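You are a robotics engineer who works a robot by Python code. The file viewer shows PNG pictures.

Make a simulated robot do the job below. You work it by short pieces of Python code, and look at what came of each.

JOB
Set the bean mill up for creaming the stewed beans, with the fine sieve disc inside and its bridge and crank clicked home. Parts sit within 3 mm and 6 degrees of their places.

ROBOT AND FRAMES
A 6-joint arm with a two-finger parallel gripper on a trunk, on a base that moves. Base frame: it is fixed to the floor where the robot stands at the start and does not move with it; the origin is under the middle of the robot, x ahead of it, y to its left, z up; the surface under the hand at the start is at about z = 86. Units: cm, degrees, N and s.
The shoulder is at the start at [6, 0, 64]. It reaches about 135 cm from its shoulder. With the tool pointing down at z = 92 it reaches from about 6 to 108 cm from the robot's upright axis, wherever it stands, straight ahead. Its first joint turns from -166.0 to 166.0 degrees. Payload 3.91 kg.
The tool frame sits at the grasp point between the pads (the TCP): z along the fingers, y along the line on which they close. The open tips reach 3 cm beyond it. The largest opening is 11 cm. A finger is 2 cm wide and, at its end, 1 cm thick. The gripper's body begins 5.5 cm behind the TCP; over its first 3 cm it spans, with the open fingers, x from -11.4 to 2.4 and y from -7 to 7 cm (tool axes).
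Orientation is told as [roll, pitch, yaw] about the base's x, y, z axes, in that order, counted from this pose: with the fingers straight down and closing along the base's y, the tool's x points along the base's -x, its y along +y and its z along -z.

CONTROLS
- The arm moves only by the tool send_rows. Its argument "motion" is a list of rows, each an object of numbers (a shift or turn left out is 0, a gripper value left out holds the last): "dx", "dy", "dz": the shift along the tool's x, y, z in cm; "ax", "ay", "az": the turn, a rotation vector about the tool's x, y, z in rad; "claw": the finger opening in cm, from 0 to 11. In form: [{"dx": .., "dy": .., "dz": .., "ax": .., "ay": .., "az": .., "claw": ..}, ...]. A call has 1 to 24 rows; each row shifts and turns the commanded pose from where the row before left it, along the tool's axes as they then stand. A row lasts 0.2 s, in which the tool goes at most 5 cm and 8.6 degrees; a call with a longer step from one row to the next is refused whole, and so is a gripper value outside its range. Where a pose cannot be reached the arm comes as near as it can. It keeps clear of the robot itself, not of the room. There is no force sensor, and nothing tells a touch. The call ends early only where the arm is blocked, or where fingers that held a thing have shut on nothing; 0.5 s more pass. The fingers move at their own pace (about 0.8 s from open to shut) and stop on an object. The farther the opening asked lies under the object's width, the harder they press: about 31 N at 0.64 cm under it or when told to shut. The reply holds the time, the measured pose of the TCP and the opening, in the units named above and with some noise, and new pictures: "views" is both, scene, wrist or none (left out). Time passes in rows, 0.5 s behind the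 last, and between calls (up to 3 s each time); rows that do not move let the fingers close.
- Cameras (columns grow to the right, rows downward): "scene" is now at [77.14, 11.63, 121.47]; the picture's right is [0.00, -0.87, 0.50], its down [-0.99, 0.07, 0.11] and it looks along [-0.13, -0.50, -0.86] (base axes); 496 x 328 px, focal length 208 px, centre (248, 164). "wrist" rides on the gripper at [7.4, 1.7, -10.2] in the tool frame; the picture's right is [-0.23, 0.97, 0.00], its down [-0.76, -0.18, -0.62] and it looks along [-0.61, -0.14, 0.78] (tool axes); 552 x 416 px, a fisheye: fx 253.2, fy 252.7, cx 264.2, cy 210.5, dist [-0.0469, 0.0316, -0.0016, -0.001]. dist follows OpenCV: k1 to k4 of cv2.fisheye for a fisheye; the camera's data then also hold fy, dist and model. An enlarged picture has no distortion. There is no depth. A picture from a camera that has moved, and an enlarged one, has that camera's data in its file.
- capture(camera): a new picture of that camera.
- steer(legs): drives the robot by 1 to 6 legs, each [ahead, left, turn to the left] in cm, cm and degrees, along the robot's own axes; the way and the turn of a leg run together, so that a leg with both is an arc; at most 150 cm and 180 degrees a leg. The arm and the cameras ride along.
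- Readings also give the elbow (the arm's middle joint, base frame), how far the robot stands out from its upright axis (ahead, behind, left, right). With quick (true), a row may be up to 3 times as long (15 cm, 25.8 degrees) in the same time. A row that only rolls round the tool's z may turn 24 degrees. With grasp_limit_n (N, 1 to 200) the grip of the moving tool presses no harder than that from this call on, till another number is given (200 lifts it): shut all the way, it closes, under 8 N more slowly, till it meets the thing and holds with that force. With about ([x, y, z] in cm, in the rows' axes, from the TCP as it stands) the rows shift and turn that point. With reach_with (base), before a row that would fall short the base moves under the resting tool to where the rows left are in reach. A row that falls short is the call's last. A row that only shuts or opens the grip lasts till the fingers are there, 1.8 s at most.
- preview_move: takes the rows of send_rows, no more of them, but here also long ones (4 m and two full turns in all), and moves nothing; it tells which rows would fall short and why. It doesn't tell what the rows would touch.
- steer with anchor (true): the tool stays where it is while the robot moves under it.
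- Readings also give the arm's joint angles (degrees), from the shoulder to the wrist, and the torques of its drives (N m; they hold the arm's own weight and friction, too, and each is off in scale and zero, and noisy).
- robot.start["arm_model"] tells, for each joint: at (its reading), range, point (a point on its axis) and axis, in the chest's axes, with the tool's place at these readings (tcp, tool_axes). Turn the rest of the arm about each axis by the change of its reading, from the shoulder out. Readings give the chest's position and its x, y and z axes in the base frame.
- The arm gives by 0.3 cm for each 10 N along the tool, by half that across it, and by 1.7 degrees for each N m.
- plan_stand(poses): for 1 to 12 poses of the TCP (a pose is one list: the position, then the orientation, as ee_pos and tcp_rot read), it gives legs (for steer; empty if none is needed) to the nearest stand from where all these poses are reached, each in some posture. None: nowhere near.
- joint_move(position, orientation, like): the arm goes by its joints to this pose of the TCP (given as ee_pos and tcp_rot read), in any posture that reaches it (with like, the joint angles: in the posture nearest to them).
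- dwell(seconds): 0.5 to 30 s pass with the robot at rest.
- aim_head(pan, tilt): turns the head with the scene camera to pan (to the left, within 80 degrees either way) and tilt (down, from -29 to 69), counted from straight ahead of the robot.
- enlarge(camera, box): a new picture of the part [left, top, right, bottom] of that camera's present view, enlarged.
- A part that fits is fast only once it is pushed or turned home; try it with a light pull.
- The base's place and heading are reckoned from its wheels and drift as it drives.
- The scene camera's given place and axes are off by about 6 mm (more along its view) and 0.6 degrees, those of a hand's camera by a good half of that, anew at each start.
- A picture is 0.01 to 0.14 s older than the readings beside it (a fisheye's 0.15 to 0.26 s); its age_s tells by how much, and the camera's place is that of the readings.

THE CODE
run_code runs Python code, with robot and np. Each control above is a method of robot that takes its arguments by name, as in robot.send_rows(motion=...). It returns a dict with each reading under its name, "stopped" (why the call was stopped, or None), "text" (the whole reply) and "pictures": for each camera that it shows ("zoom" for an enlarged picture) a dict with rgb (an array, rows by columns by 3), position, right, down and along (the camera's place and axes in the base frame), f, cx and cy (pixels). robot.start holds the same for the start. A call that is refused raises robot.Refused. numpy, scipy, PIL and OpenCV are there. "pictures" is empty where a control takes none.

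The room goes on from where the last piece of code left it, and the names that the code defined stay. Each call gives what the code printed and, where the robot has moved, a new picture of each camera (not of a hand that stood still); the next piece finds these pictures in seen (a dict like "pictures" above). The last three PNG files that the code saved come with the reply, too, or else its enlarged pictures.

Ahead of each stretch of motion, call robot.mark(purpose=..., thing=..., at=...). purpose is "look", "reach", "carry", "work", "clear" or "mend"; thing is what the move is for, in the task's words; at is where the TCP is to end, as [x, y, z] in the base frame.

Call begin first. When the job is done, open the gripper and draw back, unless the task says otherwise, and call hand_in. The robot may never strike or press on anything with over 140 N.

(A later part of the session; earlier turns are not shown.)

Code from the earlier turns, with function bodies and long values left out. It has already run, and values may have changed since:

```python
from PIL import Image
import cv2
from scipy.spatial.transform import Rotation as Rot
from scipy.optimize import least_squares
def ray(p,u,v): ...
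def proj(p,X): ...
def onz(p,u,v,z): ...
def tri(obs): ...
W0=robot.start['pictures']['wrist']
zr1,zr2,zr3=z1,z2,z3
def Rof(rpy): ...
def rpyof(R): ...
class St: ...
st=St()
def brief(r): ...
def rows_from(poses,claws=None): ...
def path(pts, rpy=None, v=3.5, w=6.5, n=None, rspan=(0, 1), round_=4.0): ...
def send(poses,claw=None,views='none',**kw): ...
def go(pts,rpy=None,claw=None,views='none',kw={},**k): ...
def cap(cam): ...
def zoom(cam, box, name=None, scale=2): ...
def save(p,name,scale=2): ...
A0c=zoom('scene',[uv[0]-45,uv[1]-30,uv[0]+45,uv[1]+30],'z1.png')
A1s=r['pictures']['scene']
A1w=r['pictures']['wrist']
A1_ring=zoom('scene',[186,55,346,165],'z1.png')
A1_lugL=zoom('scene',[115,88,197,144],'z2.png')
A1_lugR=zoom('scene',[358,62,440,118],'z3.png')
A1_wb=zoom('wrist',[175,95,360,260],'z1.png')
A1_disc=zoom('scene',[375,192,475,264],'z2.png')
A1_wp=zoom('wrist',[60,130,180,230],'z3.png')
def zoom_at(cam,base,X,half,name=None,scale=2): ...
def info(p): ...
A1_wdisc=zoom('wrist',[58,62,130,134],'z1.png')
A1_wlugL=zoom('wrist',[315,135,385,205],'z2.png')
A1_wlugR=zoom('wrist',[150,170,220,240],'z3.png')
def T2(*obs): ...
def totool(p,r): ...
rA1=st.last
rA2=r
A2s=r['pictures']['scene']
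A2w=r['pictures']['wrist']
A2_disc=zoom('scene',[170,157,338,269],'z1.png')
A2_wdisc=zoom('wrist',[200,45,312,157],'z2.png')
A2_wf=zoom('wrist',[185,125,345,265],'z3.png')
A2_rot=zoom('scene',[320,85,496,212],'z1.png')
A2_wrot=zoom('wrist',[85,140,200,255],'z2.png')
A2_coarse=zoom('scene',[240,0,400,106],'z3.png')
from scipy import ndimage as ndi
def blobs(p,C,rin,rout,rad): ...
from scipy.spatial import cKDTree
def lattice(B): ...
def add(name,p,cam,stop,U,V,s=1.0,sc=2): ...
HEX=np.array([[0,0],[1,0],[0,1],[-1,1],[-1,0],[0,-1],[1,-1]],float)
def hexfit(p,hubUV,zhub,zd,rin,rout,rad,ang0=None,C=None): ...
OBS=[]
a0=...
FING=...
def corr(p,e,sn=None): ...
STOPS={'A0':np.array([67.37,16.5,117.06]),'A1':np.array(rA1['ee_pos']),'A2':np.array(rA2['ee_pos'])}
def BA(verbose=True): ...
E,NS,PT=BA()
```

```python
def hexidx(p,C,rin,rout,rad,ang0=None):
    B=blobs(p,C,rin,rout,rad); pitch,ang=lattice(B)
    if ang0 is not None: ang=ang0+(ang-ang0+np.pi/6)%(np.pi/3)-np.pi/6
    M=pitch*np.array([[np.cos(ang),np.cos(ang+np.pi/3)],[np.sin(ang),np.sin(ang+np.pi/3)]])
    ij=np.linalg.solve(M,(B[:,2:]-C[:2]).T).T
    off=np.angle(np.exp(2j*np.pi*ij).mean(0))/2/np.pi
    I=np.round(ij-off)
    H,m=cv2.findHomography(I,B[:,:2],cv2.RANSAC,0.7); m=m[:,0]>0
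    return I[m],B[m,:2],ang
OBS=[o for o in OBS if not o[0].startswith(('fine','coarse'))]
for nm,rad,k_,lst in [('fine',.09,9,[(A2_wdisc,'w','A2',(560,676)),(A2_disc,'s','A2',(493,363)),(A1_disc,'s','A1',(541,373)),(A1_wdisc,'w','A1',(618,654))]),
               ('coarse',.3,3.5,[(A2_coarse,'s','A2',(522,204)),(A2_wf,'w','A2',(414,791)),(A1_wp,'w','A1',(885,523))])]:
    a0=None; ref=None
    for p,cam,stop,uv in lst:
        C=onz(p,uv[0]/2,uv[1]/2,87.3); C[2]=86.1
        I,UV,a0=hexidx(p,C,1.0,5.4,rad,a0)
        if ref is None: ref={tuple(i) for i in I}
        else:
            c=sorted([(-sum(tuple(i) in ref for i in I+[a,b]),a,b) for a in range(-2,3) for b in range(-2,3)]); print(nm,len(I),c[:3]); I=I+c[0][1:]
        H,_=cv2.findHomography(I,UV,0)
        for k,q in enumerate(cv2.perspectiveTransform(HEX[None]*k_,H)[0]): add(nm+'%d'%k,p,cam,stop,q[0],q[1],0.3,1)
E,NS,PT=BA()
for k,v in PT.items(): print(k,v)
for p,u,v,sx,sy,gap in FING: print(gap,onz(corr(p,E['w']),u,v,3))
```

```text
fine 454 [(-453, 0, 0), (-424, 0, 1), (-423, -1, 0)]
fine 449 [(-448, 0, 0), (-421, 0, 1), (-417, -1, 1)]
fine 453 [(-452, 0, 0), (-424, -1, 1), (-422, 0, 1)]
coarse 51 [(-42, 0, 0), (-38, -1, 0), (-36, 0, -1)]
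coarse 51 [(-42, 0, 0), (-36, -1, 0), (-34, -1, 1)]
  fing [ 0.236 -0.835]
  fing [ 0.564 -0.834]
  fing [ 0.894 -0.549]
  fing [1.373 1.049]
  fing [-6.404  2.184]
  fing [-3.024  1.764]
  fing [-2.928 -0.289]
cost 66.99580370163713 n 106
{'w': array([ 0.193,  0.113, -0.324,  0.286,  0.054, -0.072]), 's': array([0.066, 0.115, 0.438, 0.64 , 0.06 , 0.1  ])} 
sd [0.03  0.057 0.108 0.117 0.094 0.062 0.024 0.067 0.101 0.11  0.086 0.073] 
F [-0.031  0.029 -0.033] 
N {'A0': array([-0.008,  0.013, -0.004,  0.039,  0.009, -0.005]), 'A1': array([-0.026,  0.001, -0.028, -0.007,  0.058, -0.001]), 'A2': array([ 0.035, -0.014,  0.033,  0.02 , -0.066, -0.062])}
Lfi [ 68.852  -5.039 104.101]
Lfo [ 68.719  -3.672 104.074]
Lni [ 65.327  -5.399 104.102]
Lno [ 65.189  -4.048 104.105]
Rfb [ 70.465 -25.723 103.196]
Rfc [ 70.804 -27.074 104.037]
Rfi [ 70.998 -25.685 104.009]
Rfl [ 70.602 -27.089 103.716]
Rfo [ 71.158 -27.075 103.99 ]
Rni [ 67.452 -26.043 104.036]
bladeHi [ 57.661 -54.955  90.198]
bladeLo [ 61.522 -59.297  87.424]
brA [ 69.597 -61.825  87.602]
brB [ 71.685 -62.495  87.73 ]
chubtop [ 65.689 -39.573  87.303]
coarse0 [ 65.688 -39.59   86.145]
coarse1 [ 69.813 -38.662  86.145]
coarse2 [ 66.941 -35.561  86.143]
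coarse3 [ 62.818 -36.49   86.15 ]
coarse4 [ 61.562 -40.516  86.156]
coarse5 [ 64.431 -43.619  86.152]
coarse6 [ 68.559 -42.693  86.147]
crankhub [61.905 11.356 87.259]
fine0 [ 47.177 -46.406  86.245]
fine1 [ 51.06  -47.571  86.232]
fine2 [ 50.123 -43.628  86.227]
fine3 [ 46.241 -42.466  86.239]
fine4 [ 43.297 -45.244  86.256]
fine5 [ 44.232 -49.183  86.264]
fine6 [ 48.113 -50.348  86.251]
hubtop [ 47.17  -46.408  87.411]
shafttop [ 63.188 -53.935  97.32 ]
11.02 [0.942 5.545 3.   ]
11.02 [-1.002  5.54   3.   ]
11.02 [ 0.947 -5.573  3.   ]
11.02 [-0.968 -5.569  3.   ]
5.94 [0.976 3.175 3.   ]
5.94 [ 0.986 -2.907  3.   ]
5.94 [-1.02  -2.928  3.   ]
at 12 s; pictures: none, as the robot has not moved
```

```python
FING=FING[:4]
E,NS,PT=BA(False)
def C_(p,cam,stop=None):
    return corr(p,E[cam],(STOPS[stop],NS[stop]) if stop in NS else None)
def edge_pts(p,P,Pn,wpx=5,sign=0,thr=4):
    # P: 3D points, Pn: points displaced along the outward normal
    g=ndi.gaussian_filter(p['rgb'].astype(float),(0.7,0.7,0))
    a=proj(p,P); b=proj(p,Pn); n=b-a; n/=np.linalg.norm(n,axis=1)[:,None]
    t=np.arange(-wpx,wpx+.01,.1); out=[]; H,W=g.shape[:2]
    for i in range(len(a)):
        q=a[i]+t[:,None]*n[i]
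        if q.min()<2 or q[:,0].max()>W-2 or q[:,1].max()>H-2: continue
        v=np.array([ndi.map_coordinates(g[...,c],[q[:,1]-.5,q[:,0]-.5],order=1) for c in range(3)])
        d=ndi.gaussian_filter1d(v,5,axis=1,order=1)*10
        m=np.linalg.norm(d,axis=0) if sign==0 else sign*d.mean(0)*1.7
        j=m.argmax()
        if m[j]>thr and 3<j<len(t)-4: out.append(q[j])
    return np.array(out).reshape(-1,2)
def circ(c,r,th): return np.array(c)+r*np.c_[np.cos(th),np.sin(th),0*th]
def fitcircle(views,c,r,fixz=False,fixr=False,wpx=(8,4,2.5),sign=0,arcs=None,thr=4):
    x=np.r_[c,r].astype(float)
    for w in wpx:
        pts=[]
        for k,p in enumerate(views):
            th=np.radians(np.arange(0,360,4.) if arcs is None or arcs[k] is None else np.asarray(arcs[k],float))
            pts.append(edge_pts(p,circ(x[:3],x[3],th),circ(x[:3],x[3]+.01,th),w,sign,thr))
        x0=x.copy()
        def f(x):
            res=[[np.linalg.norm(onz(p,u,v,x[2])[:2]-x[:2])-x[3] for u,v in q] for p,q in zip(views,pts)]
            return np.r_[np.concatenate(res),(x[2]-x0[2])*(100 if fixz else 0),(x[3]-x0[3])*(100 if fixr else 0)]
        s=least_squares(f,x,loss='cauchy',f_scale=0.03); x=s.x
    print('circle',x,'n',[len(q) for q in pts],'mad',np.median(abs(s.fun)).round(4)); return x
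def overlay(p,curves,name,scale=2):
    im=cv2.resize(p['rgb'],None,fx=scale,fy=scale,interpolation=cv2.INTER_CUBIC).copy()
    for P in curves:
        for u,v in proj(p,P)*scale:
            if abs(u)<5000 and abs(v)<5000: cv2.circle(im,(int(round((u-.5)*16)),int(round((v-.5)*16))),20,(0,255,0),-1,cv2.LINE_AA,4)
    Image.fromarray(im).save(name)
TH=np.radians(np.arange(0,360,6.))
V=[C_(A2_disc,'s','A2'),C_(A2_wdisc,'w','A2')]
disc=fitcircle(V,PT['fine0'],5.9)
hub=fitcircle(V,PT['hubtop'],1.1,wpx=(4,2.5))
hole=fitcircle(V,PT['hubtop'],.55,wpx=(2,2))
ring=C_(A1_ring,'s','A1'); wb=C_(A1_wb,'w','A1')
print(tri([(ring,495/2,335/2),(wb,528/2,520/2)]))
c0=tri([(ring,497/2,333/2),(wb,528/2,540/2)])[0]; print(c0,np.linalg.norm(onz(ring,216/2,330/2,c0[2])-c0))
seat=fitcircle([ring,wb],c0,6.1,wpx=(10,5,2.5),sign=1)
rim=fitcircle([C_(A1s,'s','A1'),wb,C_(A1_lugL,'s','A1'),C_(A1_lugR,'s','A1')],[68.2,-15.5,103.15],9.95,wpx=(5,4,2.5),thr=2)
overlay(ring,[circ(seat[:3],seat[3],TH)],'z1.png'); overlay(wb,[circ(seat[:3],seat[3],TH),circ(rim[:3],rim[3],TH)],'z2.png')
overlay(V[0],[circ(x[:3],x[3],TH) for x in (disc,hub,hole)],'z3.png')
```

```text
cost 46.20273336626792 n 100
{'w': array([ 0.223,  0.107, -0.374,  0.257, -0.008, -0.084]), 's': array([0.047, 0.144, 0.4  , 0.655, 0.111, 0.134])} 
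sd [0.03  0.057 0.117 0.117 0.094 0.061 0.025 0.072 0.105 0.109 0.087 0.072] 
F [-0.033  0.051 -0.032] 
N {'A0': array([-0.007,  0.012, -0.004,  0.035,  0.008, -0.008]), 'A1': array([-0.023,  0.004, -0.034,  0.006,  0.047,  0.004]), 'A2': array([ 0.031, -0.016,  0.039,  0.016, -0.057, -0.057])}
circle [ 47.145 -46.425  86.227   6.038] n [90, 90] mad 0.0074
circle [ 47.167 -46.421  87.51    1.159] n [90, 90] mad 0.0142
circle [ 47.156 -46.418  87.468   0.581] n [90, 84] mad 0.0045
(array([ 68.385, -15.609,  93.499]), [0.0, 0.0])
[ 68.306 -15.557  94.944] 6.16356017660512
circle [ 68.106 -15.513  95.567   6.039] n [90, 90] mad 0.0108
circle [ 68.203 -15.539 103.195  10.186] n [69, 90, 6, 5] mad 0.0117
at 12 s; pictures: z1.png, z2.png, z3.png
```

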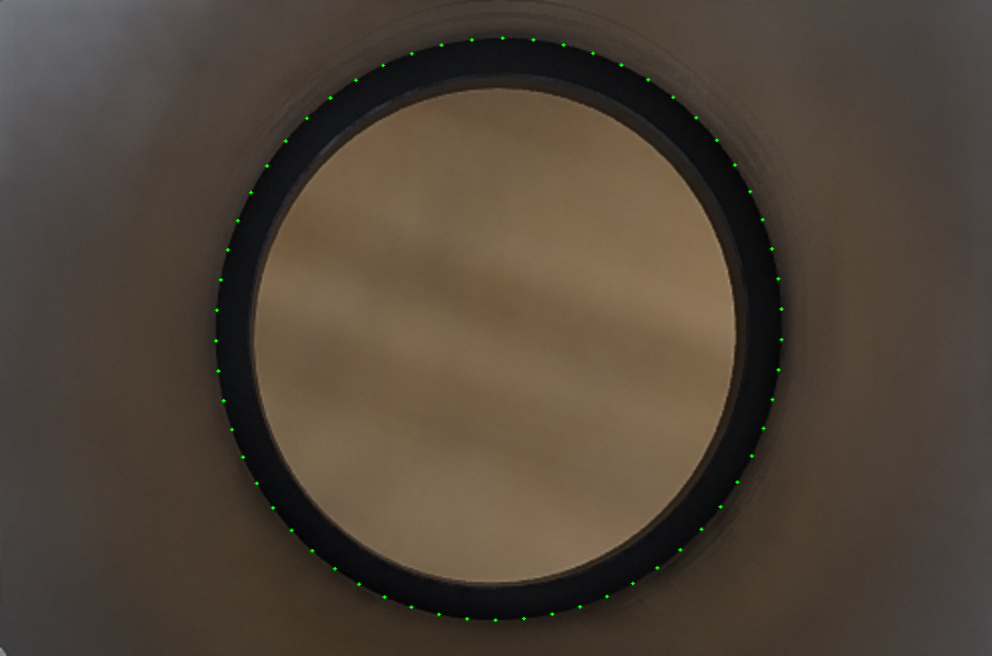

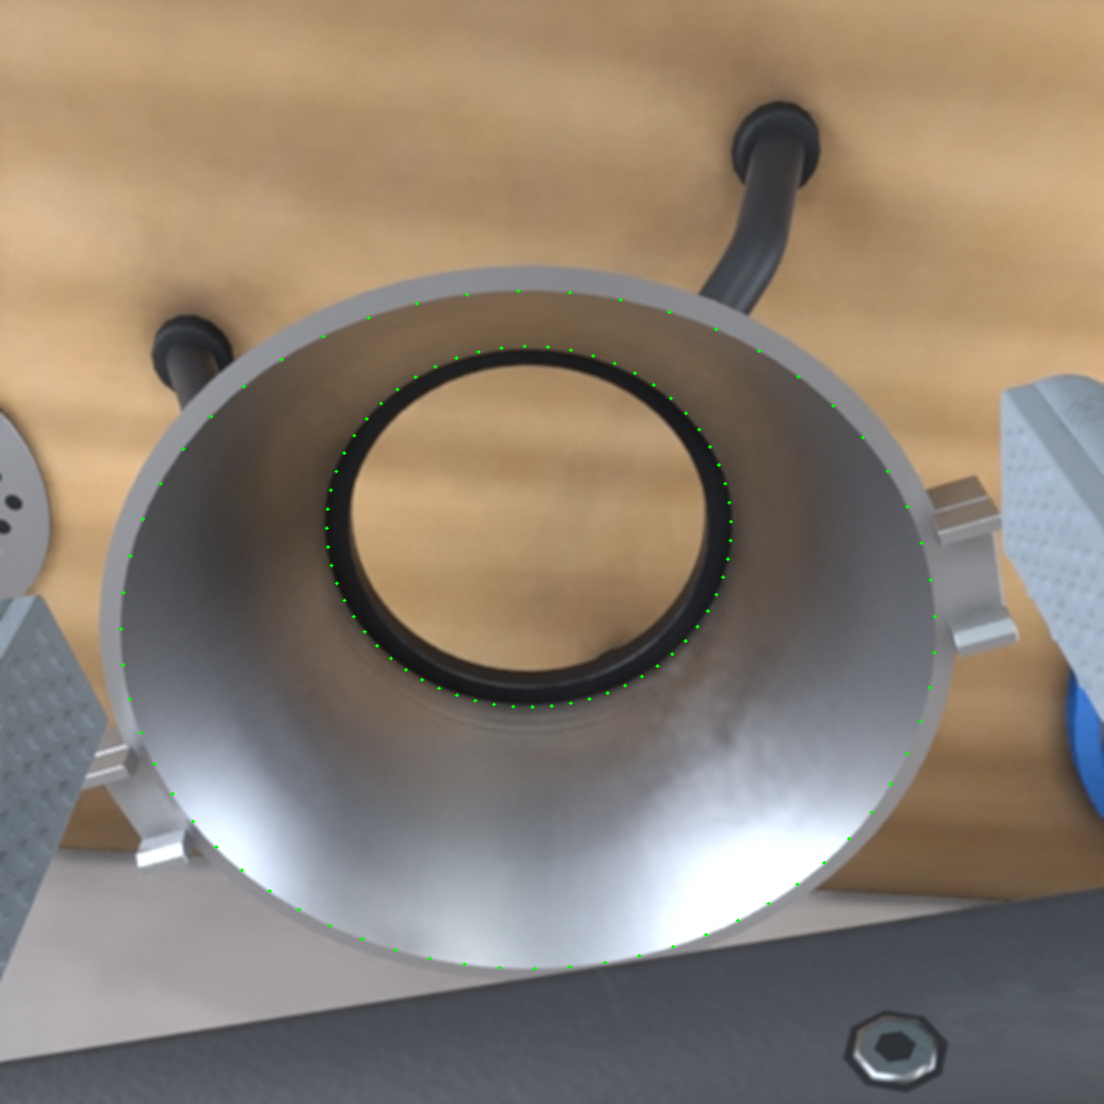

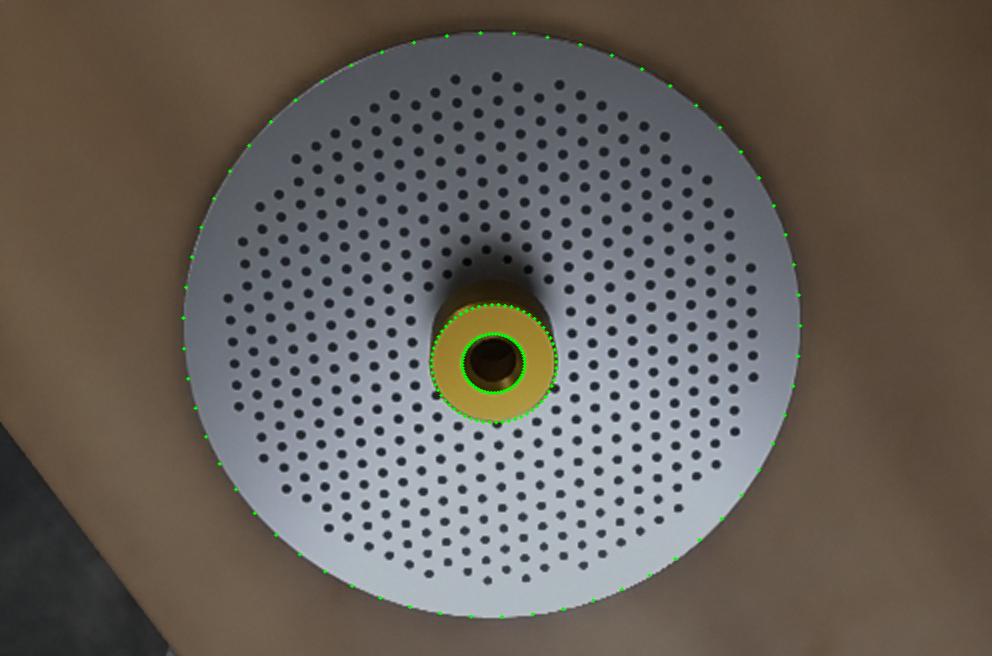

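```python
def sync(r=None):
    r=r or st.last; st.p=np.array(r['ee_pos'],float); st.R=Rof(r['tcp_rot'])
robot.mark(purpose='reach', thing='fine sieve disc', at=[47.16,-46.42,89.4])
r=robot.aim_head(pan=0,tilt=38); st.last=r; print(r['stopped'],r['head pan, tilt'],r['ee_pos'],r['tcp_rot'])
sync()
r=go([47.16,-46.42,91.3],rpy=[0,0,40],claw=4.2,views='both',v=3)
rA3=r; A3s=r['pictures']['scene']; A3w=r['pictures']['wrist']
A3_s=zoom_at('scene',C_(A3s,'s'),[47.16,-46.42,87.4],70,'z1.png')
A3_w=zoom_at('wrist',C_(A3w,'w'),[47.16,-46.42,87.4],60,'z2.png')
```

```text
None [0.0, 29.7] [47.22, -45.63, 105.97] [0.2, 0.2, 39.9]
t 15.5 pos [47.29, -46.13, 91.28] rot [-0.3, -0.3, 39.9] gap 4.16 stopped None
  q [48.3, 3.0, 0.0, 103.3, 0.3, 73.4, -88.3] tau [-1.84, -33.16, -4.7, -18.68, -0.05, -0.24, -0.49] cmd [ 47.16 -46.42  91.3 ] [ 0.  0. 40.]
at 15 s; pictures: scene, wrist, z1.png, z2.png
```

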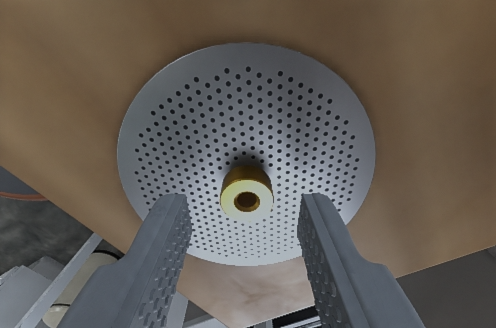

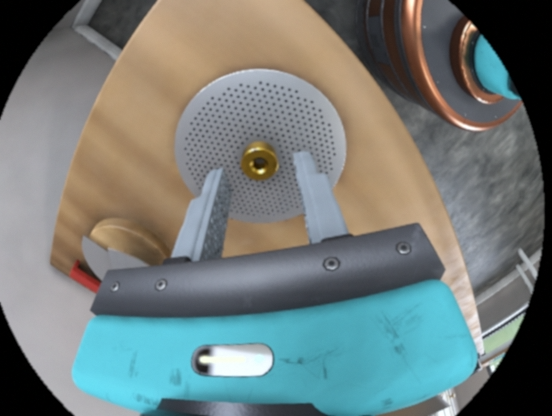

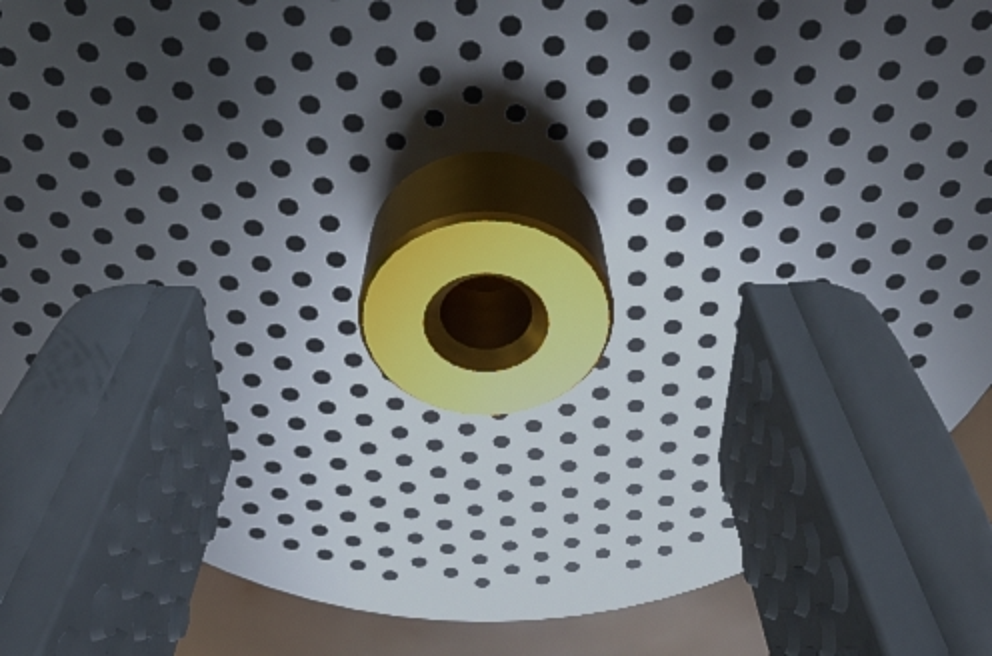

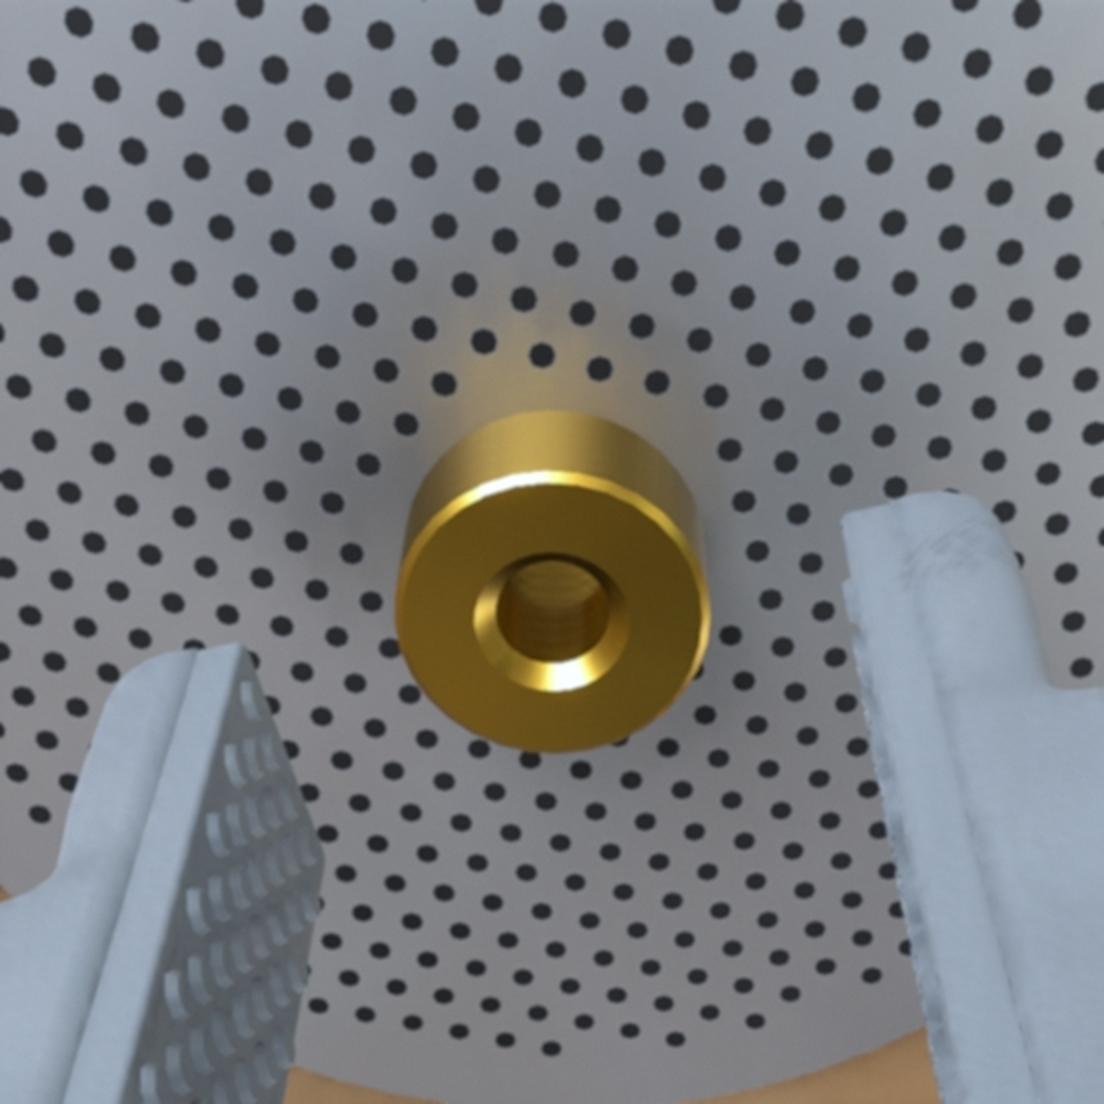

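```python
print(rA3['text']); info(A3s)
# true commanded pose, replayed
Rm=Rof([0.2,0.2,39.9]); pm=np.array([47.22,-45.63,105.97]); Rc=Rof([0,0,40]); pc=np.array([47.3,-45.4,106])
st.p=pc+Rc@Rm.T@(np.array([47.16,-46.42,91.3])-pm); st.R=Rc@Rm.T@Rof([0,0,40]); print(st.p,rpyof(st.R))
STOPS['A3']=np.array(rA3['ee_pos'])
def addlat(p,cam,stop,c,a1,a2,nm='fine',rad=.09,k_=9,use=range(7)):
    q=C_(p,cam); B=blobs(q,c,1.2,5.2,rad); M=np.c_[a1[:2],a2[:2]]
    ij=np.linalg.solve(M,(B[:,2:]-c[:2]).T).T
    off=np.angle(np.exp(2j*np.pi*ij).mean(0))/2/np.pi; I=np.round(ij-off)
    H,m=cv2.findHomography(I,B[:,:2],cv2.RANSAC,0.7); print(len(B),m.sum(),off)
    for k,uv in enumerate(cv2.perspectiveTransform(HEX[None]*k_,H)[0]):
        if k in use: add(nm+'%d'%k,p,cam,stop,uv[0],uv[1],0.4,1)
a1=(PT['fine1']-PT['fine0'])/9; a2=(PT['fine2']-PT['fine0'])/9
addlat(A3_s,'s','A3',PT['fine0'],a1,a2); addlat(A3_w,'w','A3',PT['fine0'],a1,a2)
print(onz(C_(A3_s,'s'),486/2,324/2,87.45),onz(C_(A3_w,'w'),552/2,622/2,87.45))
ts=totool(C_(A3_s,'s'),rA3); tw=totool(C_(A3_w,'w'),rA3)
print('tips scene',[onz(ts,u/2,v/2,3) for u,v in [(199,287),(232,458),(742,282),(720,455)]])
print('tips wrist',[onz(tw,u/2,v/2,3) for u,v in [(842,516),(243,642),(326,853)]])
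E,NS,PT=BA()
print(PT['fine0'],PT['hubtop'])
```

```text
time_s: 15.5
ee_pos: [47.29, -46.13, 91.28]
tcp_rot: [-0.3, -0.3, 39.9]
finger_gap: 4.16
joint angles: [48.3, 3.0, 0.0, 103.3, 0.3, 73.4, -88.3]
joint torques: [-1.84, -33.16, -4.7, -18.68, -0.05, -0.24, -0.49]
elbow: [11.18, -5.57, 123.25]
joints allow a turn about the tool's z of: [260.0, -80.0]
robot x, y, heading: [-0.19, -0.12, -0.0]
stands out: [57.9, 30.5, 30.5, 52.8]
chest position: [6.06, -0.1, 63.88]
chest axes: [[1.0, 0.0, -0.0024], [0.0, 1.0, 0.0017], [0.0024, -0.0017, 1.0]]
head pan, tilt: [0.0, 29.7]
{'position': array([ 51.83, -42.37,  94.79]), 'right': array([ 0.641, -0.767,  0.004]), 'down': array([-0.67 , -0.557,  0.492]), 'along': array([-0.375, -0.318, -0.871]), 'f': 207.5, 'cx': 248.0, 'cy': 164.0, 'age_s': 0.126}
[ 47.314 -46.196  91.33 ] [-0.2   -0.2   40.101]
275 269 [-0.15  0.3 ]
297 284 [0.192 0.371]
[ 47.186 -46.301  87.45 ] [ 47.36  -46.333  87.45 ]
tips scene [array([-0.856,  2.227,  3.   ]), array([1.037, 2.214, 3.   ]), array([-0.893, -2.081,  3.   ]), array([ 1.014, -2.122,  3.   ])]
tips wrist [array([0.863, 2.095, 3.   ]), array([ 0.876, -2.281,  3.   ]), array([-1.022, -2.253,  3.   ])]
  big fine1 s A2 [-2.452 -0.792]
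  big fine6 s A2 [-2.327 -0.817]
  big fine5 w A2 [-3.035 -0.709]
  big fine6 w A2 [-3.274  0.49 ]
  big fine2 s A3 [ 2.567 -0.481]
  fing [-0.823 -0.903]
  fing [ 0.218 -1.522]
  fing [-0.098  1.654]
  fing [1.088 1.66 ]
cost 96.3596373497148 n 128
{'w': array([ 0.344, -0.055, -0.53 , -0.196, -0.404,  0.03 ]), 's': array([0.111, 0.29 , 0.205, 0.861, 0.191, 0.411])} 
sd [0.024 0.048 0.052 0.085 0.071 0.062 0.022 0.048 0.045 0.09  0.082 0.068] 
F [-0.017  0.136  0.075] 
N {'A0': array([-0.002, -0.   , -0.002,  0.001,  0.003, -0.048]), 'A1': array([ 0.008, -0.014, -0.037,  0.121, -0.007,  0.11 ]), 'A2': array([ 0.025,  0.041,  0.041,  0.033, -0.101, -0.017]), 'A3': array([-0.031, -0.023, -0.001, -0.077,  0.052, -0.01 ])}
[ 47.176 -46.415  86.471] [ 47.159 -46.419  87.627]
at 15 s; pictures: none, as the robot has not moved
```

```python
r=robot.aim_head(pan=0,tilt=29); print(r['text']); rA3b=r; A3s2=r['pictures']['scene']; info(A3s2)
A3_s2=zoom_at('scene',C_(A3s2,'s'),[47.16,-46.42,87.4],70,'z1.png')
A3_w2=zoom('wrist',[170,65,350,245],'z2.png'); info(A3_w2); info(A3_w)
```

```text
time_s: 16.5
ee_pos: [47.29, -46.13, 91.25]
tcp_rot: [-0.3, -0.3, 39.9]
finger_gap: 4.16
joint angles: [48.3, 3.0, 0.0, 103.3, 0.3, 73.4, -88.3]
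joint torques: [-0.93, -32.85, -4.81, -17.98, -0.05, -0.2, -0.56]
elbow: [11.18, -5.57, 123.25]
robot x, y, heading: [-0.19, -0.12, -0.0]
stands out: [57.9, 30.5, 30.5, 52.8]
chest position: [6.06, -0.1, 63.88]
chest axes: [[1.0, 0.0, -0.0025], [0.0, 1.0, 0.0017], [0.0025, -0.0017, 1.0]]
head pan, tilt: [0.0, 29.1]
{'position': array([ 51.91, -42.31,  94.75]), 'right': array([ 0.641, -0.767,  0.004]), 'down': array([-0.673, -0.56 ,  0.482]), 'along': array([-0.368, -0.312, -0.876]), 'f': 207.5, 'cx': 248.0, 'cy': 164.0, 'age_s': 0.136}
{'position': array([ 40.5 , -49.68, 101.5 ]), 'right': array([-0.45 ,  0.893, -0.001]), 'down': array([0.695, 0.351, 0.627]), 'along': array([ 0.56 ,  0.282, -0.779]), 'f': 640.0, 'cx': 290.3, 'cy': 454.0, 'age_s': 0.169}
{'position': array([ 40.49, -49.68, 101.52]), 'right': array([-0.45 ,  0.893, -0.001]), 'down': array([0.695, 0.351, 0.627]), 'along': array([ 0.561,  0.281, -0.779]), 'f': 1057.3, 'cx': 295.9, 'cy': 501.7, 'age_s': 0.159}
at 16 s; pictures: scene, wrist, z1.png, z2.png
```

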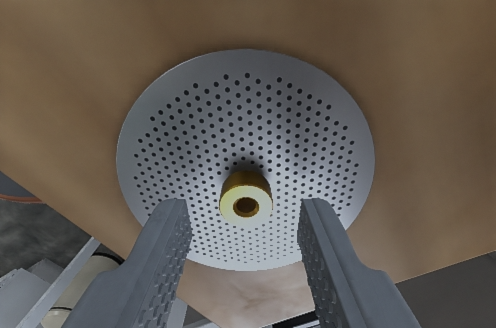

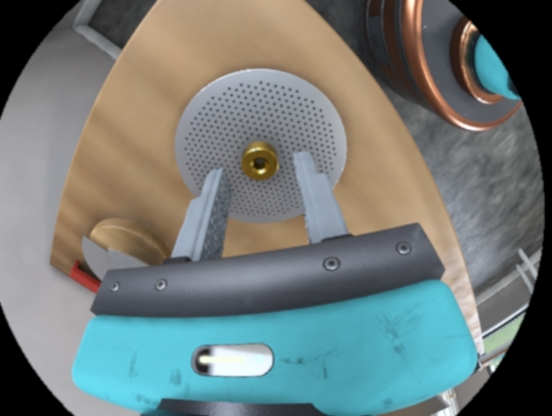

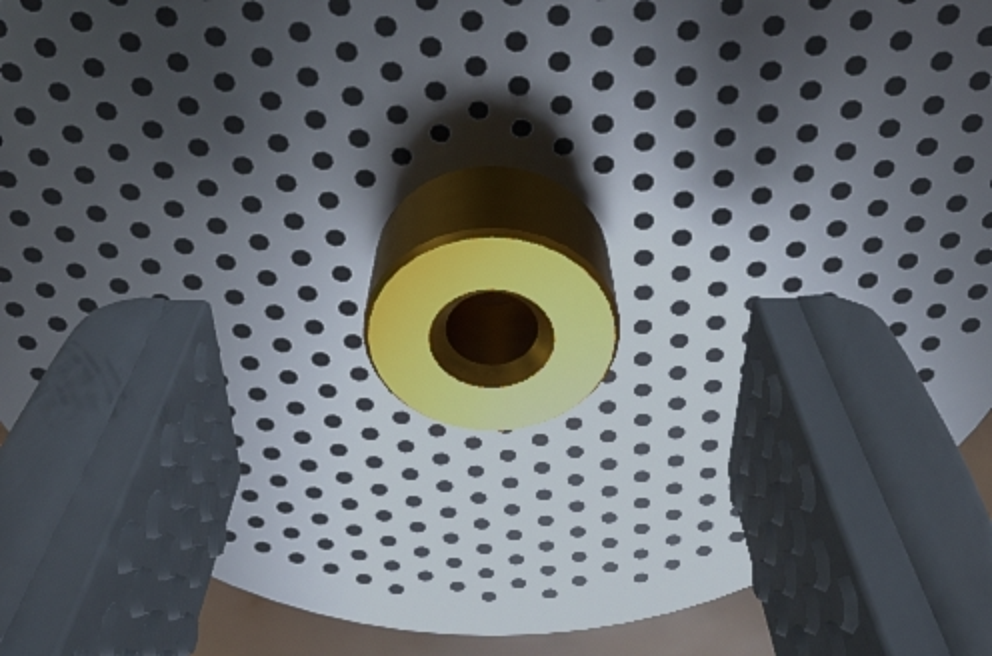

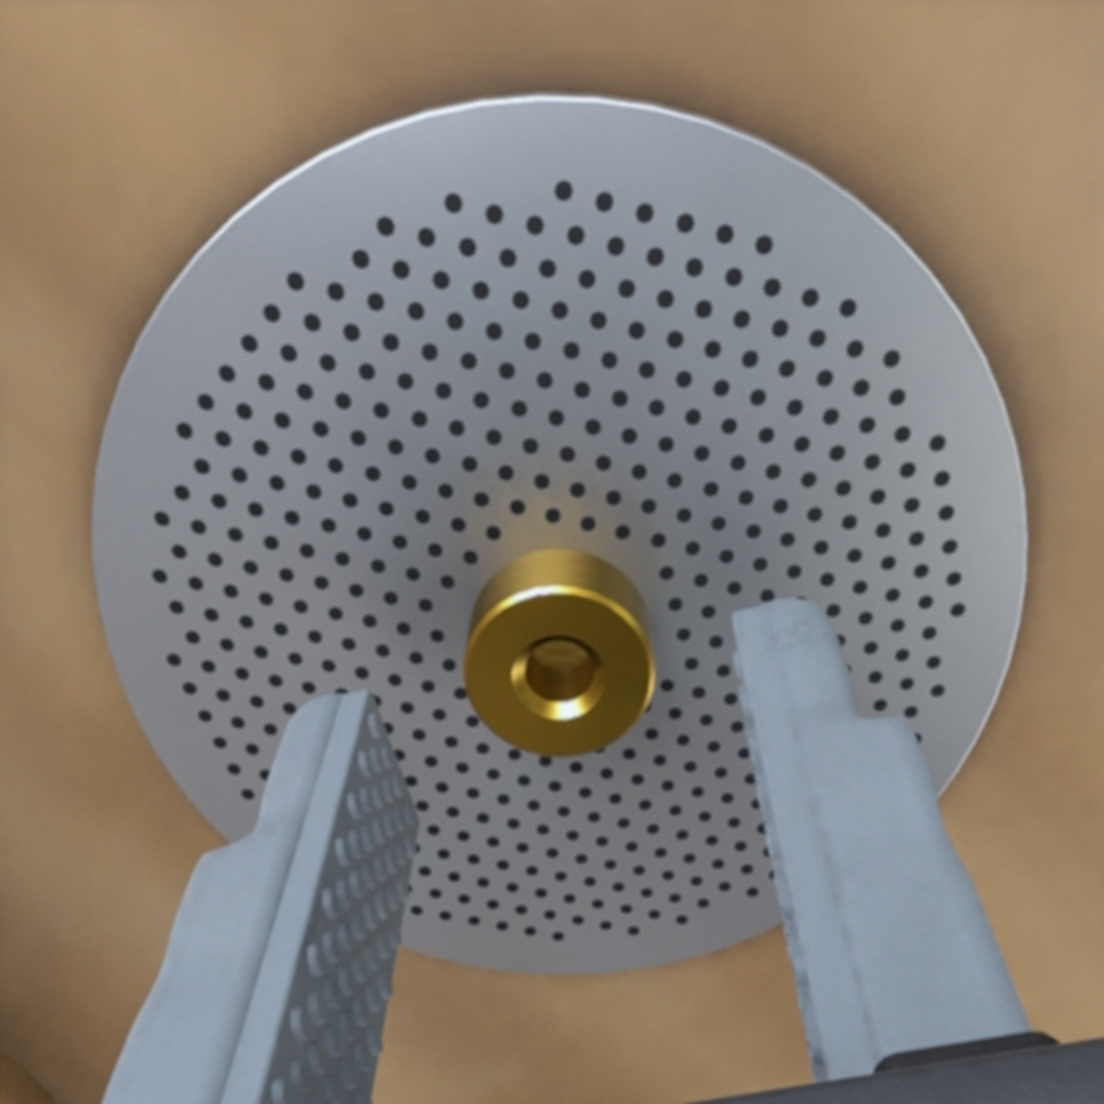

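```python
OBS=[o for o in OBS if o[3]!='A3']
E,NS,PT=BA(False); E['t']=E['s'].copy()
addlat(A3_s2,'t','A3',PT['fine0'],a1,a2); addlat(A3_w2,'w','A3',PT['fine0'],a1,a2)
ts=totool(A3_s2,rA3b); tw=totool(A3_w,rA3)
FING=[(totool(A1_wlugL,rA1),507/2,222/2,1,1,11.02,'w'),(totool(A1_wlugL,rA1),510/2,612/2,-1,1,11.02,'w'),(totool(A1_wlugR,rA1),423/2,192/2,1,-1,11.02,'w'),(totool(A1_wlugR,rA1),603/2,527/2,-1,-1,11.02,'w'),
      (totool(A2_wf,rA2),836/2,273/2,1,1,5.94,'w'),(totool(A2_wf,rA2),191/2,408/2,1,-1,5.94,'w'),(totool(A2_wf,rA2),260/2,578/2,-1,-1,5.94,'w'),
      (tw,842/2,516/2,1,1,4.16,'w'),(tw,243/2,642/2,1,-1,4.16,'w'),(tw,326/2,853/2,-1,-1,4.16,'w'),
      (ts,209/2,301/2,-1,1,4.16,'t'),(ts,241/2,474/2,1,1,4.16,'t'),(ts,752/2,297/2,-1,-1,4.16,'t'),(ts,729/2,470/2,1,-1,4.16,'t')]
for f_ in FING[::3]: print(f_[0]['position'],f_[0]['along'],f_[0]['right'])
for p,r_ in [(W0,robot.start),(A1w,rA1),(A2w,rA2),(A3w,rA3),(A3_w2,rA3b)]: q=totool(p,r_); print(q['position'],q['along'],q['right'])
for p,r_ in [(A1s,rA1),(A2s,rA2),(A3s,rA3),(A3s2,rA3b)]: q=totool(p,r_); print(q['position'],q['along'],q['right'],q['position']-9.7*q['along'])
```

```text
cost 46.20273336585698 n 100
{'w': array([ 0.223,  0.107, -0.374,  0.257, -0.008, -0.084]), 's': array([0.047, 0.144, 0.4  , 0.655, 0.111, 0.134])} 
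sd [0.03  0.057 0.117 0.117 0.094 0.061 0.025 0.072 0.105 0.109 0.087 0.072] 
F [-0.033  0.051 -0.032] 
N {'A0': array([-0.007,  0.012, -0.004,  0.035,  0.008, -0.008]), 'A1': array([-0.023,  0.004, -0.034,  0.006,  0.047,  0.004]), 'A2': array([ 0.031, -0.016,  0.039,  0.016, -0.057, -0.057]), 'A3': array([-0.,  0., -0., -0.,  0.,  0.])}
280 274 [-0.233  0.264]
373 364 [0.116 0.424]
[  7.42   1.69 -10.13] [-0.606 -0.142  0.783] [-0.228  0.974  0.001]
[  7.42   1.69 -10.13] [-0.606 -0.142  0.783] [-0.228  0.974  0.001]
[  7.448   1.86  -10.037] [-0.607 -0.144  0.781] [-0.228  0.974  0.002]
[  7.44    1.585 -10.288] [-0.607 -0.14   0.783] [-0.228  0.974 -0.003]
[-6.013 -0.051 -3.468] [0.487 0.002 0.873] [ 0.    -1.     0.002]
[  7.412   1.72  -10.083] [-0.605 -0.144  0.783] [-0.229  0.973  0.002]
[  7.42   1.69 -10.13] [-0.606 -0.142  0.783] [-0.228  0.974  0.001]
[  7.448   1.86  -10.037] [-0.607 -0.144  0.781] [-0.228  0.974  0.002]
[  7.44    1.585 -10.288] [-0.607 -0.14   0.783] [-0.228  0.974 -0.003]
[  7.432   1.578 -10.297] [-0.607 -0.139  0.783] [-0.228  0.974 -0.003]
[-9.27 -0.02 -3.06] [ 0.176 -0.     0.984] [ 0. -1. -0.] [-10.979  -0.018 -12.609]
[-9.28   0.099 -3.076] [ 0.175 -0.003  0.985] [-0.001 -1.    -0.003] [-10.978   0.129 -12.625]
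[-5.913 -0.046 -3.479] [0.496 0.001 0.868] [ 0.    -1.     0.001] [-10.726  -0.059 -11.901]
[-6.013 -0.051 -3.468] [0.487 0.002 0.873] [ 0.    -1.     0.002] [-10.737  -0.066 -11.94 ]
at 16 s; pictures: none, as the robot has not moved
```

```python
def nomcam(lst):
    Q=[totool(p,r_) for p,r_ in lst]
    return {k:np.mean([q[k] for q in Q],0) for k in ('position','right','down','along')}
NOM={'w':nomcam([(W0,robot.start),(A1w,rA1),(A2w,rA2),(A3w,rA3)]),'s':nomcam([(A1s,rA1),(A2s,rA2)]),'t':nomcam([(A3s2,rA3b)])}
POSE={'A0':(np.array([67.37,16.51,117.06]),Rof([0,-.03,0])),'A1':(np.array(rA1['ee_pos']),Rof(rA1['tcp_rot'])),'A2':(np.array([47.205,-45.62,105.99]),Rof([.25,.15,39.9])),'A3':(np.array([47.29,-46.13,91.265]),Rof([-.3,-.3,39.9]))}
OBS=[o for o in OBS if o[1] is not zr1 and o[1] is not zr2]
def incam(p,cam,E_=None):   # picture with its camera in the tool frame
    q=dict(p); q.update(NOM[cam]); return corr(q,(E_ or E)[cam])
def place(q,t,R):
    q=dict(q); q['position']=t+R@q['position']
    for k in ('right','down','along'): q[k]=R@q[k]
    return q
def pose_n(stop,n): return POSE[stop][0]+n[:3],Rot.from_rotvec(np.radians(n[3:])).as_matrix()@POSE[stop][1]
LEVEL=[['fine%d'%k for k in range(7)],['coarse%d'%k for k in range(7)],['Lfi','Lfo','Lni','Lno','Rfi','Rfo','Rni','Rfc'],['fine0','coarse0'],['hubtop','chubtop']]
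def BA2(verbose=True):
    names=sorted({o[0] for o in OBS}); names=[n for n in names if sum(o[0]==n for o in OBS)>1]
    ob=[o for o in OBS if o[0] in names]; stops=list(POSE); ns=len(stops); gaps=sorted({f[5] for f in FING}); ng=len(gaps)
    Z={k:np.zeros(6) for k in 'wst'}
    X0=np.array([tri([(place(incam(o[1],o[2],Z),*POSE[o[3]]),o[4],o[5]) for o in ob if o[0]==n])[0] for n in names])
    groups={}
    for o in ob: groups.setdefault(id(o[1]),[]).append(o)
    def unpack(x): return {'w':x[:6],'s':x[6:12],'t':x[12:18]},x[18:21],x[21:21+ng],x[21+ng:21+ng+6*ns].reshape(-1,6),x[21+ng+6*ns:].reshape(-1,3)
    def f(x,show=False):
        E_,F,G,N,X=unpack(x); res=[]
        cams={k:corr(NOM[k],E_[k]) for k in 'wst'}; ps={s:pose_n(s,N[i]) for i,s in enumerate(stops)}
        for g in groups.values():
            o=g[0]; q=place({**o[1],**cams[o[2]]},*ps[o[3]])
            rr=(proj(q,X[[names.index(k[0]) for k in g]])-np.array([k[4:6] for k in g]))/np.array([k[6] for k in g])[:,None]
            if show:
                for k,r_ in zip(g,rr):
                    if np.abs(r_).max()>2: print('  big',k[0],k[2],k[3],r_)
            res.append(rr.ravel())
        for p,u,v,sx,sy,gap,cam in FING:
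            res.append((proj({**p,**cams[cam]},[sx*(1+F[0]),sy*(gap/2+F[1])+G[gaps.index(gap)],3+F[2]])[0]-[u,v])/1.5)
            if show and abs(res[-1]).max()>1.5: print('  fing',gap,cam,res[-1])
        for L in LEVEL:
            z=X[[names.index(n) for n in L if n in names],2]; res.append((z-z.mean())/0.02)
        res+= [E_['w']/[.25,.25,.3,.25,.25,.25],E_['s']/[.4,.4,.6,.4,.4,.4],(E_['t']-E_['s'])/[.15,.15,.15,.2,.2,.2],F/[.05,.1,.05],G/.05,(N/[.08,.08,.08,.15,.15,.15]).ravel()]
        return np.concatenate(res)
    s=least_squares(f,np.r_[np.zeros(21+ng+6*ns),X0.ravel()],loss='soft_l1',f_scale=2)
    E_,F,G,N,X=unpack(s.x); sd=np.sqrt(np.diag(np.linalg.inv(s.jac.T@s.jac)))
    f(s.x,verbose); print('cost',s.cost,'n',len(s.fun)-len(s.x)); print(E_,'\nsd',sd[:18],'\nF',F,'G',G)
    for s_,n in zip(stops,N): print(' ',s_,n)
    return E_,{s_:pose_n(s_,n) for s_,n in zip(stops,N)},dict(zip(names,X))
E,TP,PT=BA2()
for k,v in PT.items(): print(k,v)
print('hub in tool',TP['A3'][1].T@(PT['hubtop']-TP['A3'][0]),'disc',TP['A3'][1].T@(PT['fine0']-TP['A3'][0]), rpyof(TP['A3'][1]))
```

```text
fing 5.94 w [ 0.226 -2.425]
  fing 4.16 w [-0.192  1.883]
cost 26.945506792995054 n 170
{'w': array([ 0.205,  0.042, -0.426,  0.052,  0.008, -0.119]), 's': array([ 0.205,  0.145,  0.288,  0.715, -0.078,  0.106]), 't': array([ 0.128,  0.054,  0.349,  0.715, -0.04 ,  0.167])} 
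sd [0.043 0.043 0.05  0.109 0.109 0.063 0.033 0.035 0.056 0.113 0.094 0.084
 0.038 0.036 0.048 0.167 0.143 0.119] 
F [-0.029  0.086  0.005] G [-0.001 -0.003 -0.001]
  A0 [-0.012  0.018  0.013  0.028  0.026 -0.01 ]
  A1 [ 0.002  0.016 -0.027  0.062  0.074 -0.006]
  A2 [-0.006  0.071 -0.005  0.118 -0.173 -0.027]
  A3 [ 0.016 -0.124  0.019  0.001  0.05  -0.03 ]
Lfi [ 68.939  -4.991 104.117]
Lfo [ 68.798  -3.623 104.114]
Lni [ 65.385  -5.356 104.119]
Lno [ 65.247  -3.995 104.12 ]
Rfb [ 70.534 -25.761 103.293]
Rfc [ 70.879 -27.125 104.121]
Rfi [ 71.064 -25.721 104.117]
Rfl [ 70.667 -27.124 103.824]
Rfo [ 71.217 -27.099 104.117]
Rni [ 67.515 -26.086 104.119]
bladeHi [ 57.737 -54.98   90.252]
bladeLo [ 61.6   -59.315  87.479]
brA [ 69.662 -61.837  87.74 ]
brB [ 71.748 -62.505  87.876]
chubtop [ 65.762 -39.575  87.435]
coarse0 [ 65.764 -39.588  86.271]
coarse1 [ 69.888 -38.662  86.274]
coarse2 [ 67.024 -35.559  86.272]
coarse3 [ 62.902 -36.486  86.268]
coarse4 [ 61.644 -40.513  86.267]
coarse5 [ 64.505 -43.616  86.269]
coarse6 [ 68.628 -42.692  86.273]
crankhub [61.945 11.329 87.518]
fine0 [ 47.247 -46.417  86.274]
fine1 [ 51.137 -47.58   86.274]
fine2 [ 50.199 -43.632  86.273]
fine3 [ 46.309 -42.47   86.272]
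fine4 [ 43.359 -45.255  86.274]
fine5 [ 44.296 -49.201  86.277]
fine6 [ 48.185 -50.364  86.276]
hubtop [ 47.236 -46.422  87.437]
shafttop [ 63.252 -53.977  97.41 ]
hub in tool [ 0.179 -0.067  3.846] disc [ 0.173 -0.064  5.009] [-0.267 -0.262 39.87 ]
at 16 s; pictures: none, as the robot has not moved
```

```python
CAM={'wrist':'w','scene':'t'}
def Tz(cam,X,half,name=None):
    # enlarged picture round a point in the tool frame, with the calibrated camera in the tool frame
    base=incam(A3w if cam=='wrist' else A3s2,CAM[cam])
    return incam(zoom_at(cam,base,X,half,name),CAM[cam])
def toW(q,r=None):
    r=r or st.last; return place(q,np.array(r['ee_pos'],float),Rof(r['tcp_rot']))
def Wz(cam,X,half,name=None):
    r=st.last; return Tz(cam,Rof(r['tcp_rot']).T@(np.array(X)-np.array(r['ee_pos'])),half,name)
def grip(c,**kw):
    r=robot.send_rows(motion=[{'claw':c}],**kw); st.last=r; brief(r); return r
tgt=st.p+(np.array([PT['hubtop'][0],PT['hubtop'][1],86.274+3.14])-TP['A3'][0]); print(tgt)
r=go(tgt,rpy=[0,0,40],n=3)
r=grip(0)
g_s=Tz('scene',[0,0,2.5],80,'z1.png'); g_w=Tz('wrist',[0,0,2.5],60,'z2.png')
```

```text
[ 47.244 -46.365  89.461]
t 17.4 pos [47.09, -46.36, 89.44] rot [-0.2, -0.3, 39.9] gap 4.16 stopped None
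  q [48.6, 3.4, 0.0, 104.8, 0.3, 71.5, -88.6] tau [-0.45, -33.74, -4.61, -18.07, -0.03, -0.28, -0.62] cmd [ 47.244 -46.365  89.461] [ 0.  0. 40.]
t 17.9 pos [47.11, -46.37, 89.48] rot [-0.2, -0.3, 39.9] gap 2.36 stopped None
  q [48.6, 3.5, 0.0, 104.7, 0.3, 71.6, -88.6] tau [-1.22, -32.14, -4.28, -17.03, -0.04, -0.37, -0.5] cmd [ 47.244 -46.365  89.461] [ 0.  0. 40.]
at 18 s; pictures: scene, wrist, z1.png, z2.png
```

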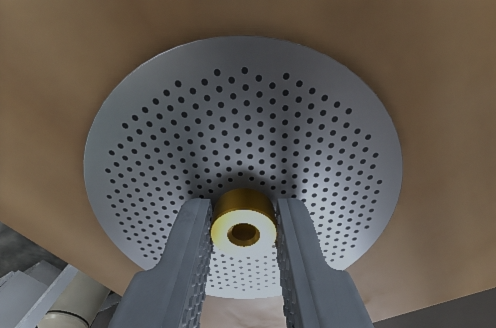

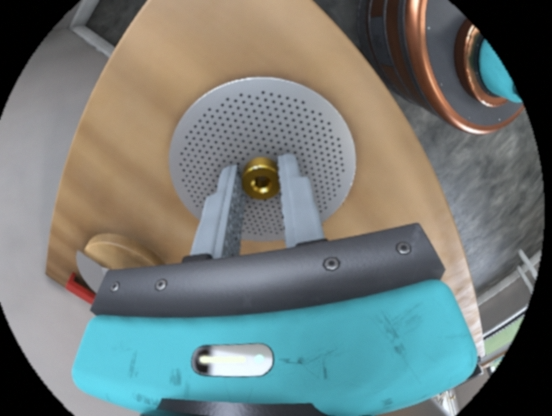

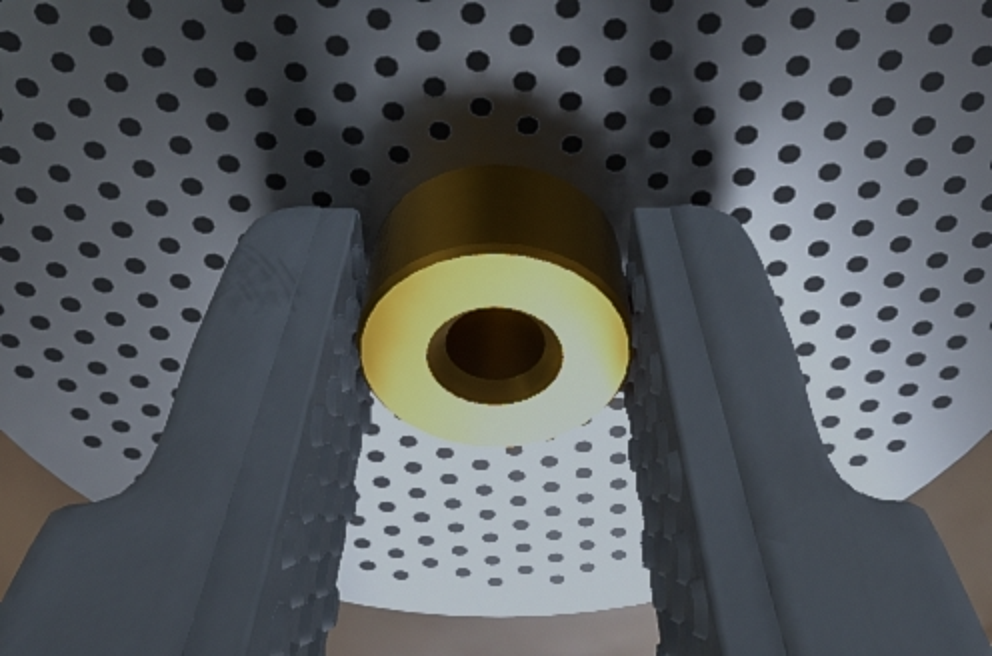

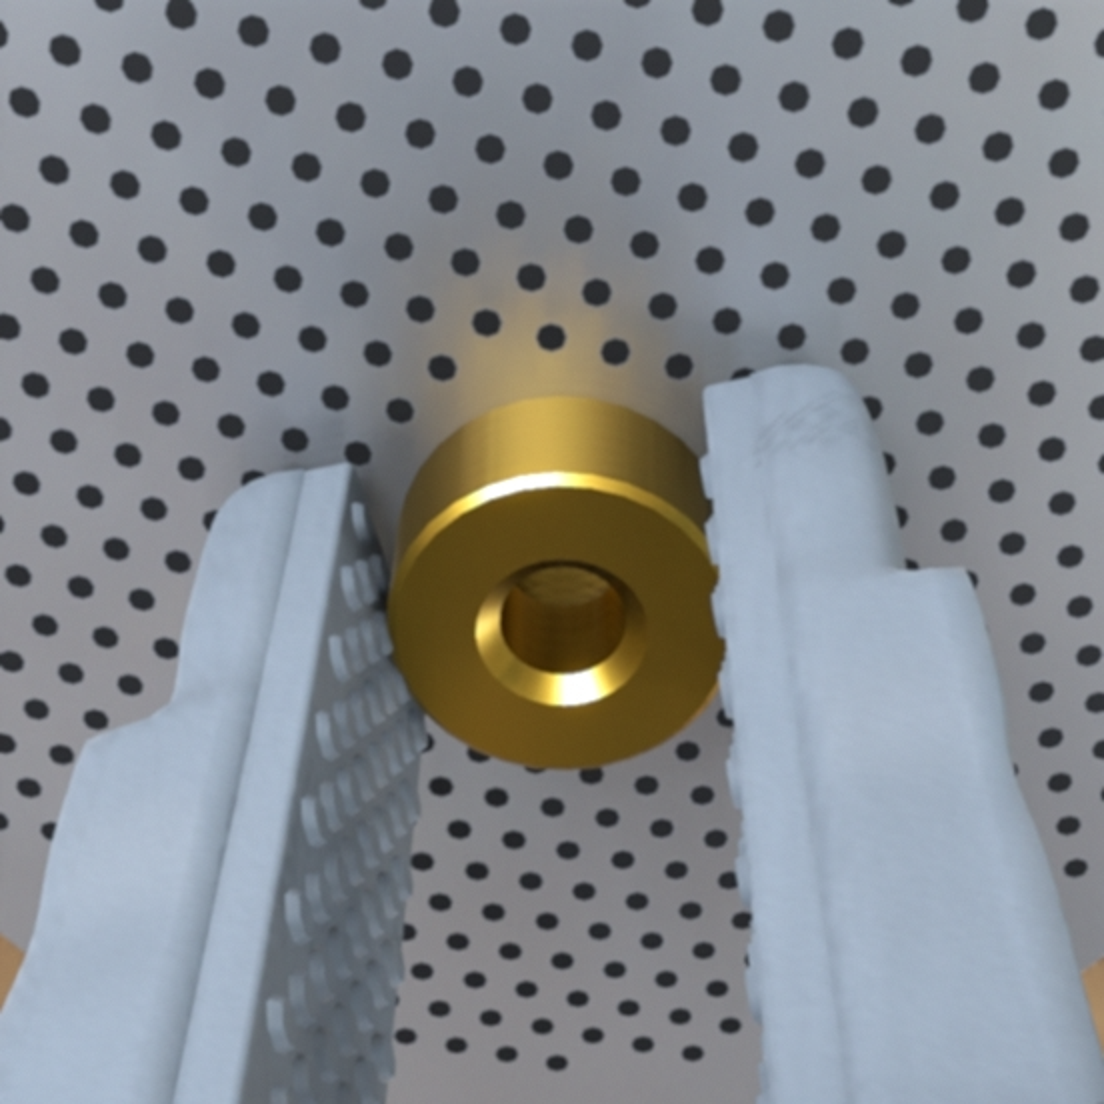

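```python
def C2(p,cam,stop): return place(incam(p,cam),*TP[stop])
ring=C2(A1_ring,'s','A1'); wb=C2(A1_wb,'w','A1')
seat=fitcircle([ring,wb],[68.2,-15.5,95.4],6.07,wpx=(5,2.5),sign=1)
rim=fitcircle([C2(A1s,'s','A1'),wb,C2(A1_lugL,'s','A1'),C2(A1_lugR,'s','A1')],[68.2,-15.5,103.2],10.2,wpx=(3,2.5),thr=2)
print('hub in tool',tri([(g_s,495/2,356/2),(g_w,561/2,633/2)]))
MC=rim[:2].copy()
robot.mark(purpose='carry', thing='fine sieve disc', at=[MC[0],MC[1],98.8])
r=go([[47.25,-46.35,97],[55,-35,111.5],[MC[0],MC[1],111.5],[MC[0],MC[1],103.5]],v=3.2,round_=5)
b_s=incam(cap('scene'),'t'); b_w=Tz('wrist',[0,0,2],150,'z2.png'); save(b_s,'z1.png')
```

```text
circle [ 68.194 -15.52   95.622   6.052] n [90, 90] mad 0.0112
circle [ 68.278 -15.536 103.228  10.216] n [69, 90, 5, 7] mad 0.0122
hub in tool (array([-0.133, -0.005,  2.04 ]), [0.0, 0.0])
STOPPED time_s: 19.9
ee_pos: [53.15, -37.77, 107.89]
tcp_rot: [-0.1, -0.1, 39.9]
finger_gap: 0.01
joint angles: [38.9, 0.7, 0.0, 88.5, 0.1, 90.5, -78.8]
joint torques: [0.52, -29.46, -4.82, -18.44, -0.15, -0.23, -0.61]
elbow: [10.18, -3.6, 123.36]
joints allow a turn about the tool's z of: [250.0, -90.0]
robot x, y, heading: [-0.19, -0.12, -0.0]
stands out: [63.7, 30.5, 30.5, 43.7]
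chest position: [6.07, -0.06, 63.88]
chest axes: [[1.0, -0.0001, -0.0027], [0.0001, 1.0, 0.0011], [0.0027, -0.0011, 1.0]]
head pan, tilt: [0.0, 29.1]
stopped in row 9: the held thing left the tool; the commanded pose is now the measured one
t 19.9 pos [53.15, -37.77, 107.89] rot [-0.1, -0.1, 39.9] gap 0.01 stopped stopped in row 9: the held thing left the tool; the commanded pose is now the measured one
  q [38.9, 0.7, 0.0, 88.5, 0.1, 90.5, -78.8] tau [0.52, -29.46, -4.82, -18.44, -0.15, -0.23, -0.61] cmd [ 53.15 -37.77 107.89] [-0.1 -0.1 39.9]
at 20 s; pictures: scene, wrist, z2.png, z1.png
```

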